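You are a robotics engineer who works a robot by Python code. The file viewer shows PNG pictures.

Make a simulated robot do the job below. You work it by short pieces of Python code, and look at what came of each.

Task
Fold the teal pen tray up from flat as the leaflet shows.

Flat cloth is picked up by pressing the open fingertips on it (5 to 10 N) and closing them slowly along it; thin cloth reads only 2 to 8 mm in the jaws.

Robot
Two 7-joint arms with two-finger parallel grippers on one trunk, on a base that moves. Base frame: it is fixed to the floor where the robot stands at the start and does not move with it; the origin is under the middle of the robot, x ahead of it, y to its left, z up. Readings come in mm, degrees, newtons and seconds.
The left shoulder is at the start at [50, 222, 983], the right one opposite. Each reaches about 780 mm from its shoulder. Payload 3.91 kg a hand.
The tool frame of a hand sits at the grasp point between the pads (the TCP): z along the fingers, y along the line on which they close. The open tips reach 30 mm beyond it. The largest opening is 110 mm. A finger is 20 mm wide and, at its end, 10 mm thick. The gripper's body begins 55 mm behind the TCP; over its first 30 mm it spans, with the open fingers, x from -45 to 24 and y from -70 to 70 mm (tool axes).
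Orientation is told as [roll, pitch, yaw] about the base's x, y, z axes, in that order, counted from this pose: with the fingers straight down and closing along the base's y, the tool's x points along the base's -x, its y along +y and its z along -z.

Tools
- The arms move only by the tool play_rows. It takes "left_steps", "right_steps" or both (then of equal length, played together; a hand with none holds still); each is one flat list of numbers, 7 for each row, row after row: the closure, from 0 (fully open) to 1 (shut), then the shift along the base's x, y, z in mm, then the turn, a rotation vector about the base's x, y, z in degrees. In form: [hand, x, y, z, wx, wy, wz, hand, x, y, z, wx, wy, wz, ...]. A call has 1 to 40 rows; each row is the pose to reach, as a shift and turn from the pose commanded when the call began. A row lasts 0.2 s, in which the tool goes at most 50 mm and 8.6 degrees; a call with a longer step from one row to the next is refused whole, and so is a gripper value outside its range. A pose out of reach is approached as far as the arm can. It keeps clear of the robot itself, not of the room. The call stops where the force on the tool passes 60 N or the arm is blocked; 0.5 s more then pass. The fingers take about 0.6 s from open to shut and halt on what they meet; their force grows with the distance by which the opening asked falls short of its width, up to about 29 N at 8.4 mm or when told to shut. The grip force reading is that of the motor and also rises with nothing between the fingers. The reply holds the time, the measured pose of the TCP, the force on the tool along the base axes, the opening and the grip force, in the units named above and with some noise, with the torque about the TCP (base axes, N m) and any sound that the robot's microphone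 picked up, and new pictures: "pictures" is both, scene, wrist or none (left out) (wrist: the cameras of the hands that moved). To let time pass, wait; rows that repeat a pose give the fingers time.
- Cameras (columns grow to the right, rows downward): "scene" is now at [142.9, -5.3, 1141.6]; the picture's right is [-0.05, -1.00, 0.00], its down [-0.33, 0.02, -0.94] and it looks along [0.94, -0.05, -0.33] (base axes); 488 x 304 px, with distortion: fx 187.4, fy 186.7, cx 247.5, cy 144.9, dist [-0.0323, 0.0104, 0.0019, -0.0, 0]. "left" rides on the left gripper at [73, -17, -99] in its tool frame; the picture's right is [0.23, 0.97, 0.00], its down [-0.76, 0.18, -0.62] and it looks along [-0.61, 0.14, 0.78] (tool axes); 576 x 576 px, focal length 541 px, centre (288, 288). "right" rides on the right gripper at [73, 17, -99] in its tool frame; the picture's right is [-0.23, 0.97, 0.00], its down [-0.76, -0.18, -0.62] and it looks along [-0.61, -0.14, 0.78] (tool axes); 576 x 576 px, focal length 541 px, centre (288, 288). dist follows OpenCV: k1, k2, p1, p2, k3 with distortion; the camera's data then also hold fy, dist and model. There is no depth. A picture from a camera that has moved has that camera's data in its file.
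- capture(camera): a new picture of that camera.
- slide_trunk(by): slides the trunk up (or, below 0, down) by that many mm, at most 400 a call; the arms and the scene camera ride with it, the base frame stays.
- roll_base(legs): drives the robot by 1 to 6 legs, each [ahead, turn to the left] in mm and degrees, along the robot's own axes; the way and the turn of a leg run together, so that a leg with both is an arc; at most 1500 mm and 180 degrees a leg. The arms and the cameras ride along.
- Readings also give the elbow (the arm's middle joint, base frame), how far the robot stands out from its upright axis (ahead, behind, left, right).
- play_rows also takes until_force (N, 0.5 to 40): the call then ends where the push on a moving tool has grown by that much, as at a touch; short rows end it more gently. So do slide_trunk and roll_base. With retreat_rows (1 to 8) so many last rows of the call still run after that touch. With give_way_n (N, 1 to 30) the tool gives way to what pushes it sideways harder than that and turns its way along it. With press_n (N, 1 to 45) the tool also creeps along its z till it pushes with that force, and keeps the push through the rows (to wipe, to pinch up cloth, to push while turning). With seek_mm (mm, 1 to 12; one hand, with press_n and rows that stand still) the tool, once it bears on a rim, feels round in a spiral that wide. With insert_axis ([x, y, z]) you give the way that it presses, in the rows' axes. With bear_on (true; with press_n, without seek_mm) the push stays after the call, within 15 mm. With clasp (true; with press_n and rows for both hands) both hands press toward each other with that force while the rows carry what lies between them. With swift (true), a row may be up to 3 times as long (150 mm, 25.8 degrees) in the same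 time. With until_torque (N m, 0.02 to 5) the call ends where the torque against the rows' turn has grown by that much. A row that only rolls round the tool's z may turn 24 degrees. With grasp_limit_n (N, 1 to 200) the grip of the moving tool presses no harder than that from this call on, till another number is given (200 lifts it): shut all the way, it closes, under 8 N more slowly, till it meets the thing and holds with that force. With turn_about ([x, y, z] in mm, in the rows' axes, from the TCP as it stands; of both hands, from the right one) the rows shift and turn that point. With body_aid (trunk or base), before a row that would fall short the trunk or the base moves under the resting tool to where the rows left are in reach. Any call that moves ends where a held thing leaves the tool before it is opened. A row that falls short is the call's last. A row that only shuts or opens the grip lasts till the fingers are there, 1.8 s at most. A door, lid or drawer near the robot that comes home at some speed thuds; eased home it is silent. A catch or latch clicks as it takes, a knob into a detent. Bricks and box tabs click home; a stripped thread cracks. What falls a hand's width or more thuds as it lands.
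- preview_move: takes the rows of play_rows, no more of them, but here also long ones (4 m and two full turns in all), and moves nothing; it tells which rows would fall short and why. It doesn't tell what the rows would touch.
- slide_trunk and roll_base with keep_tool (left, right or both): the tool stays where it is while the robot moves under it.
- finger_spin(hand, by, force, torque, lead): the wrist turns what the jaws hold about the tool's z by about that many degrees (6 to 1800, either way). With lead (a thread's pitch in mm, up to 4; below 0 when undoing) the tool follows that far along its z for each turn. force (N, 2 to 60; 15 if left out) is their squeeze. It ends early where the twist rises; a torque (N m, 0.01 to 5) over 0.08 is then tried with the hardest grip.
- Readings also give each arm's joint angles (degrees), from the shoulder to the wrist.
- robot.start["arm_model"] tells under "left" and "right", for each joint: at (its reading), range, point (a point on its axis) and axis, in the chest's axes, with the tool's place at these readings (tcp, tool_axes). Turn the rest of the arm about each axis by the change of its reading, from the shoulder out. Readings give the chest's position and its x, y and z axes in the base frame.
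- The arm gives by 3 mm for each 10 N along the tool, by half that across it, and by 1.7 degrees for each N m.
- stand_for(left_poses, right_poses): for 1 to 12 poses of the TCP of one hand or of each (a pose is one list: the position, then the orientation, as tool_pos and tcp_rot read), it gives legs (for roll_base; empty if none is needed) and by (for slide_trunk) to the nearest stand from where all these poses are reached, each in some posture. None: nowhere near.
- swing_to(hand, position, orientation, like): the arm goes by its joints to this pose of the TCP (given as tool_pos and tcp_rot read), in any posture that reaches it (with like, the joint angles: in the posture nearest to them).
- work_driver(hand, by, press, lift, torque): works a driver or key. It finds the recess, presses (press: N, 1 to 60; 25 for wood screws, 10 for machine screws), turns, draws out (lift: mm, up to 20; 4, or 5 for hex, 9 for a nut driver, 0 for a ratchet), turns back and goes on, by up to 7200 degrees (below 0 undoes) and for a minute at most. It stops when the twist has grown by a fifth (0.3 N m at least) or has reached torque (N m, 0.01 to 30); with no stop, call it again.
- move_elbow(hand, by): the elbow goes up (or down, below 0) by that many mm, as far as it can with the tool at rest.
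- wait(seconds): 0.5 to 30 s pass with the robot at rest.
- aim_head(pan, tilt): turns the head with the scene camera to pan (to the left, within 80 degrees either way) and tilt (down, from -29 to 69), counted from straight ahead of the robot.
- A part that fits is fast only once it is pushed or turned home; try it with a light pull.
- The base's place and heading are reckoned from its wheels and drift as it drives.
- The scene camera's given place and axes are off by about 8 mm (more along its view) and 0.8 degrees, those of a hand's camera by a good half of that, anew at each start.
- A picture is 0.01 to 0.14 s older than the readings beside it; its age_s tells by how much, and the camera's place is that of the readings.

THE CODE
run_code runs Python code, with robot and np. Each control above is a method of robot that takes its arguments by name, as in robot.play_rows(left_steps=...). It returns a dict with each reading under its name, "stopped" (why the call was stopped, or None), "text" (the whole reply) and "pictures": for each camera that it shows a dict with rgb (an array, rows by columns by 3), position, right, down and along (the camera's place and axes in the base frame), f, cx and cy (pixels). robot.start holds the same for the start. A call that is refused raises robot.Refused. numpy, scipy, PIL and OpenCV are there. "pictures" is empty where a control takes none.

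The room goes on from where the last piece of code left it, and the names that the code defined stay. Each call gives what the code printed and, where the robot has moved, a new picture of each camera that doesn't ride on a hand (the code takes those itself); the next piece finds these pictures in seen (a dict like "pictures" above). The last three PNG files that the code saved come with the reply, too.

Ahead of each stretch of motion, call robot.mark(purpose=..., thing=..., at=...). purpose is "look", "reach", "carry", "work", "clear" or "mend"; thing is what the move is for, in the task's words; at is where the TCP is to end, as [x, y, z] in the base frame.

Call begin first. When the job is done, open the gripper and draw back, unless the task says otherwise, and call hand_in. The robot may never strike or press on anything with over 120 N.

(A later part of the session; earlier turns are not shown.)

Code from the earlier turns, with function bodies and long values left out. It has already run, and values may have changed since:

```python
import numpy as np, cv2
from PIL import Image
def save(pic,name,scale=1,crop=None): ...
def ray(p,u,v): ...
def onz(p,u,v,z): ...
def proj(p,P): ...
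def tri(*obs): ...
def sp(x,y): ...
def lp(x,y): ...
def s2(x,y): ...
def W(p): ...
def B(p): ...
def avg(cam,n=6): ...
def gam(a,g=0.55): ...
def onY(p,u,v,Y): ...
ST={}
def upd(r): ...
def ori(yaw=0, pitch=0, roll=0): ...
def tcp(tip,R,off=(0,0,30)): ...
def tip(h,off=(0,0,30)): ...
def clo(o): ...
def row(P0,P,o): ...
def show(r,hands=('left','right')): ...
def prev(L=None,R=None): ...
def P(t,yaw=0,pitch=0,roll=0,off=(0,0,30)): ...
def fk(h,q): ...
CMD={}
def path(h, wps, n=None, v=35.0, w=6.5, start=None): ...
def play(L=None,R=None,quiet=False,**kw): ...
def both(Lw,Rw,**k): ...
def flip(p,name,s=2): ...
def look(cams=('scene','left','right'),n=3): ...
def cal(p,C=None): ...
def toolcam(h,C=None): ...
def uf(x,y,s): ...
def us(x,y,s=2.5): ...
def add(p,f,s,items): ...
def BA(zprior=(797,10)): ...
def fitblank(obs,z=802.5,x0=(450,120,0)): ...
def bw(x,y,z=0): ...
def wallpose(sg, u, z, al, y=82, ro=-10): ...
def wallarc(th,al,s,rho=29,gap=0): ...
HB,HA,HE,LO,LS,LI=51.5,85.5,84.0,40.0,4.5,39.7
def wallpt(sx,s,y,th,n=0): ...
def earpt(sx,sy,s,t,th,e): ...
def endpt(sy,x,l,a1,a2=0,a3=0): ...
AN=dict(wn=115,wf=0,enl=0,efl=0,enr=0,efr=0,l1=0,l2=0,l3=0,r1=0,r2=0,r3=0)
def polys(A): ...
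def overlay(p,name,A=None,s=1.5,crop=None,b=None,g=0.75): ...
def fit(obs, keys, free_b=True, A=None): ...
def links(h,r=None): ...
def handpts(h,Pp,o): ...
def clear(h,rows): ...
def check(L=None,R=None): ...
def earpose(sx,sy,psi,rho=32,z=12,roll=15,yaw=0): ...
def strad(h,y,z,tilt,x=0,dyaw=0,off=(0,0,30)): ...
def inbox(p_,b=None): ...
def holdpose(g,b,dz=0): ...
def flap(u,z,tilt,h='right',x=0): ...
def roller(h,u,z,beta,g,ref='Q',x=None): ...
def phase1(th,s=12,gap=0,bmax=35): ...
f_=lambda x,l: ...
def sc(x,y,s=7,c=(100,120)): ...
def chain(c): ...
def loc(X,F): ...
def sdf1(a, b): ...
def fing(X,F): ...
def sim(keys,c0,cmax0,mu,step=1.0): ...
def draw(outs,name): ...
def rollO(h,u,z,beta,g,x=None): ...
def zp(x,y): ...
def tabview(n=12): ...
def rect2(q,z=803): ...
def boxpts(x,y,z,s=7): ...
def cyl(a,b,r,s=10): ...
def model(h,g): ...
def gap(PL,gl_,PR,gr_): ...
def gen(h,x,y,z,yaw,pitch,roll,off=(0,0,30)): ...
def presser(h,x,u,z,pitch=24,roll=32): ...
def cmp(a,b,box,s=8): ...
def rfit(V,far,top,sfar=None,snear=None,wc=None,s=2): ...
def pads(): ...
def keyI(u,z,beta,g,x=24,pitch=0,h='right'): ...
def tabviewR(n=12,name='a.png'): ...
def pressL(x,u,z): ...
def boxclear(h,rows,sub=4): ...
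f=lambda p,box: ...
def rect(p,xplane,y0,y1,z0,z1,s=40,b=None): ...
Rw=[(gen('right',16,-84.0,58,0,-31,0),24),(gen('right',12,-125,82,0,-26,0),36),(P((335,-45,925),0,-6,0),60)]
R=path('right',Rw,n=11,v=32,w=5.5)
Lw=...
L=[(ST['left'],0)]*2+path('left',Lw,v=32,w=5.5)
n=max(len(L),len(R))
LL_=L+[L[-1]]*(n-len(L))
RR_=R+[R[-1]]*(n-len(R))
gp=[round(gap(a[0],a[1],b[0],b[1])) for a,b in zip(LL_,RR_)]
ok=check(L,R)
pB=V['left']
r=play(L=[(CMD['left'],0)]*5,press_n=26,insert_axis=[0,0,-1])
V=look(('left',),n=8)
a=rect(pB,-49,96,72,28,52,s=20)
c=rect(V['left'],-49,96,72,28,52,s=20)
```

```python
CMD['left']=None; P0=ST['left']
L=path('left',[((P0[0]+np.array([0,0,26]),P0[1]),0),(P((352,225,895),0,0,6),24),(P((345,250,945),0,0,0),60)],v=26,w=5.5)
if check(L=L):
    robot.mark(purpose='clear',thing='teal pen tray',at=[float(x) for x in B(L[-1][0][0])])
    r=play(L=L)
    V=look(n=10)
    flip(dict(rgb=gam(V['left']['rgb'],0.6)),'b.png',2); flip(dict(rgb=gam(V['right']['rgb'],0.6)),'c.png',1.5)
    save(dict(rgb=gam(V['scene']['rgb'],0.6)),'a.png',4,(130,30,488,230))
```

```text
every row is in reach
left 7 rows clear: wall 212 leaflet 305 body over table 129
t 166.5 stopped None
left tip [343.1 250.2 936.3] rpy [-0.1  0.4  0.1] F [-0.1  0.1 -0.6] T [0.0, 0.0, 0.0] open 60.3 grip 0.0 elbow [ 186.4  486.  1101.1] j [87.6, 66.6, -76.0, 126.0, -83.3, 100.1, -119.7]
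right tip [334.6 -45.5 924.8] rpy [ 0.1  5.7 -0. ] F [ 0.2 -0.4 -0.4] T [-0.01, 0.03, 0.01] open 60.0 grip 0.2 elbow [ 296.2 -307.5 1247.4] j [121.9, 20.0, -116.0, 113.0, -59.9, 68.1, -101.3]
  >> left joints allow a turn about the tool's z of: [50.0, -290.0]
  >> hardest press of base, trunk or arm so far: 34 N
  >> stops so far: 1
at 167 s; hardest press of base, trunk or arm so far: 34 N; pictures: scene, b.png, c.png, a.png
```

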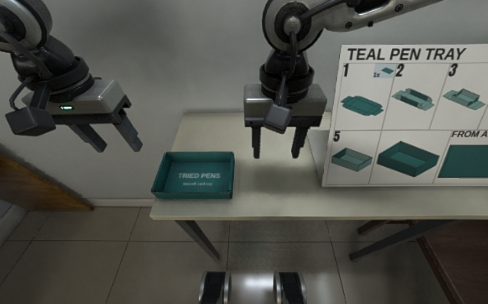

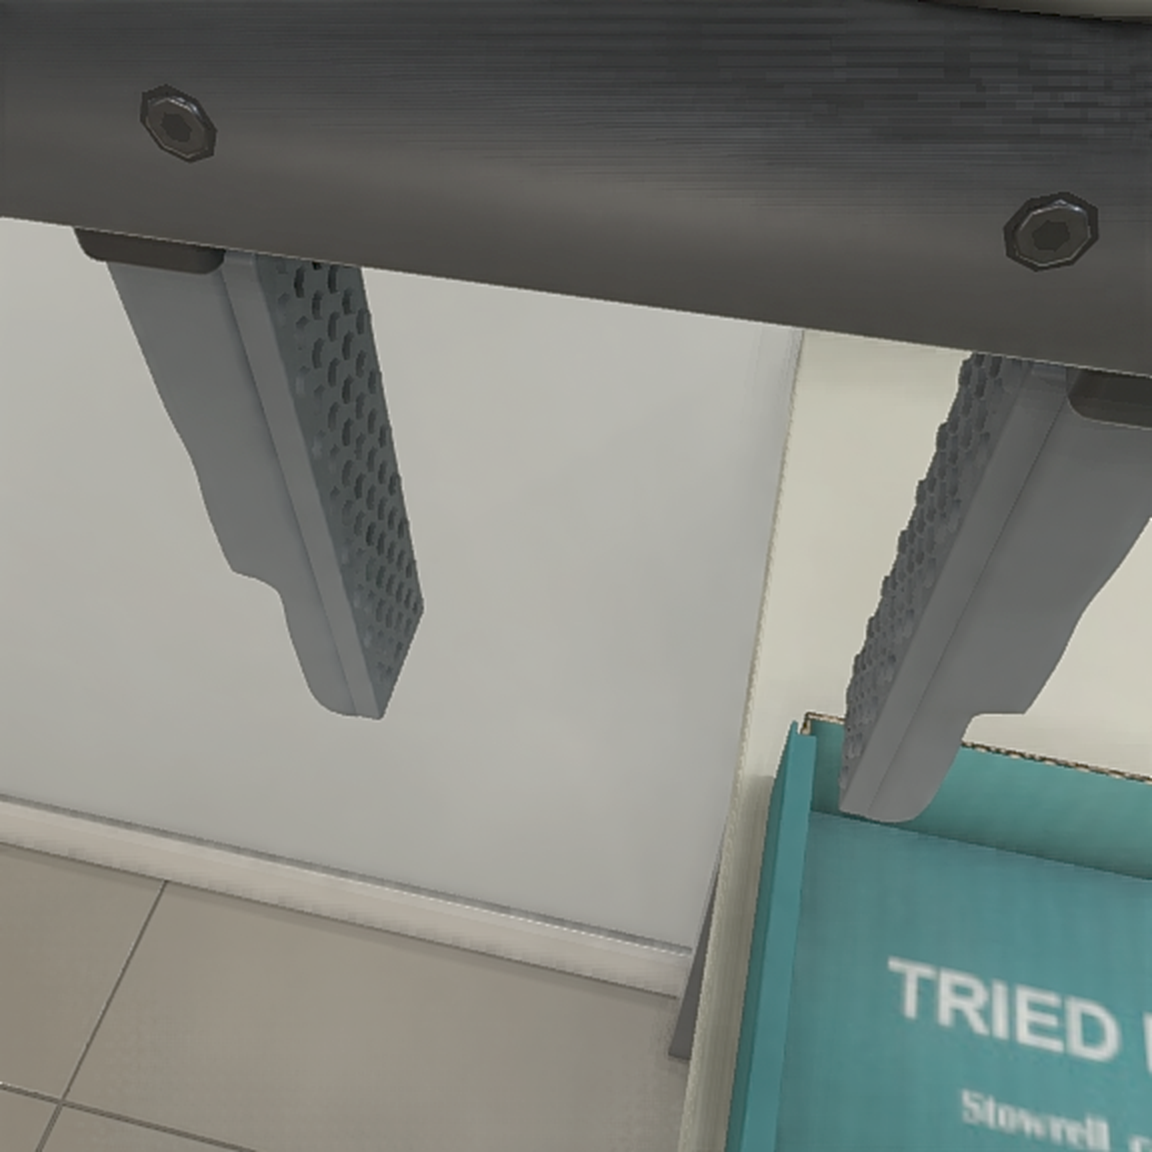

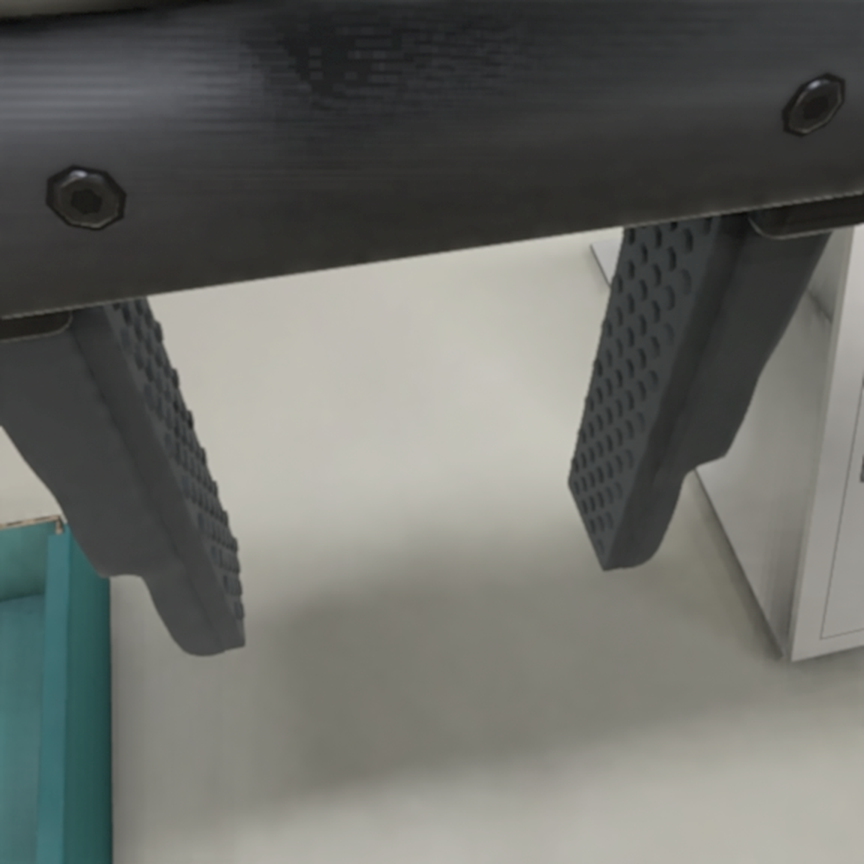

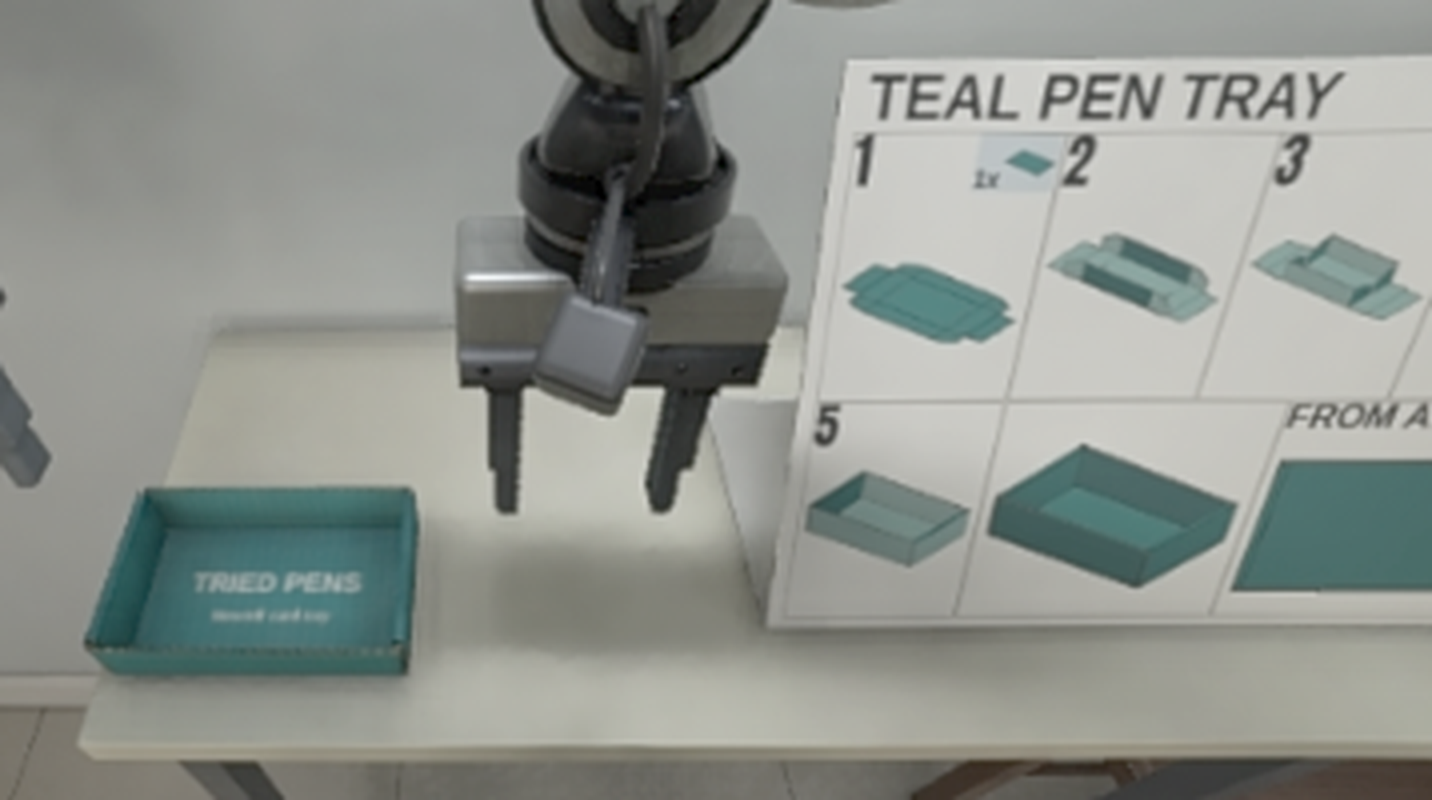

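```python
V0=V
r=upd(robot.wait(seconds=4)); print(r.get('heard'))
V=look(n=10)
d=np.abs(V['scene']['rgb'].astype(float)-V0['scene']['rgb'])[148:202,148:238]; print('scene change over tray: mean %.2f max %.0f'%(d.mean(),d.max()))
ps=V['scene']; S=lambda x,y:np.array([130+x/4,30+y/4])-0.5
obs=[(ps,lambda A:wallpt(-1,40,HE,A['wn']),S(88,646)),(ps,lambda A:wallpt(-1,40,-HE,A['wn']),S(403,651)),
     (ps,lambda A:wallpt(1,40,HE,A['wf']),S(144,489)),(ps,lambda A:wallpt(1,40,-HE,A['wf']),S(411,489)),
     (ps,lambda A:np.array([-HB-1,HA,0]),S(113,673)),(ps,lambda A:np.array([-HB-1,-HA,0]),S(407,674)),
     (ps,lambda A:np.array([HB,79,0]),S(163,527))]
b,A=fit(obs,['wn','wf'])
save(dict(rgb=gam(ps['rgb'],0.6)),'a.png',10,(140,140,250,212))
```

```text
None
scene change over tray: mean 0.46 max 11
box [352.4 129.6   0.4] {'wn': 85.2, 'wf': 88.8} res [-0.5  1.1 -2.2 -1.4 -0.7  0.3 -0.6 -0.6  0.5  0.8  0.4  0.4  3.9 -0.2]
at 171 s; hardest press of base, trunk or arm so far: 34 N; pictures: scene, a.png
```

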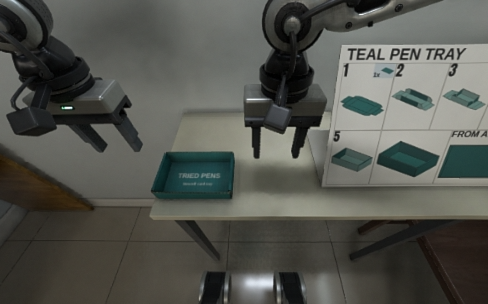

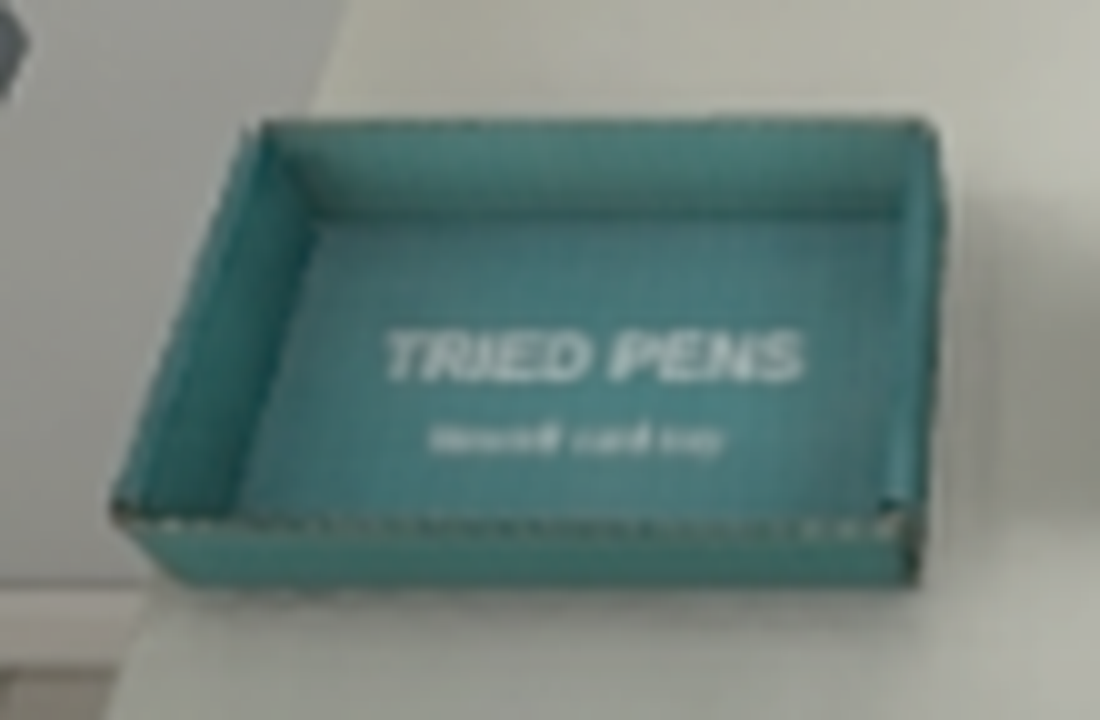

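Request:
hand_in()

```text
Handed in.
```

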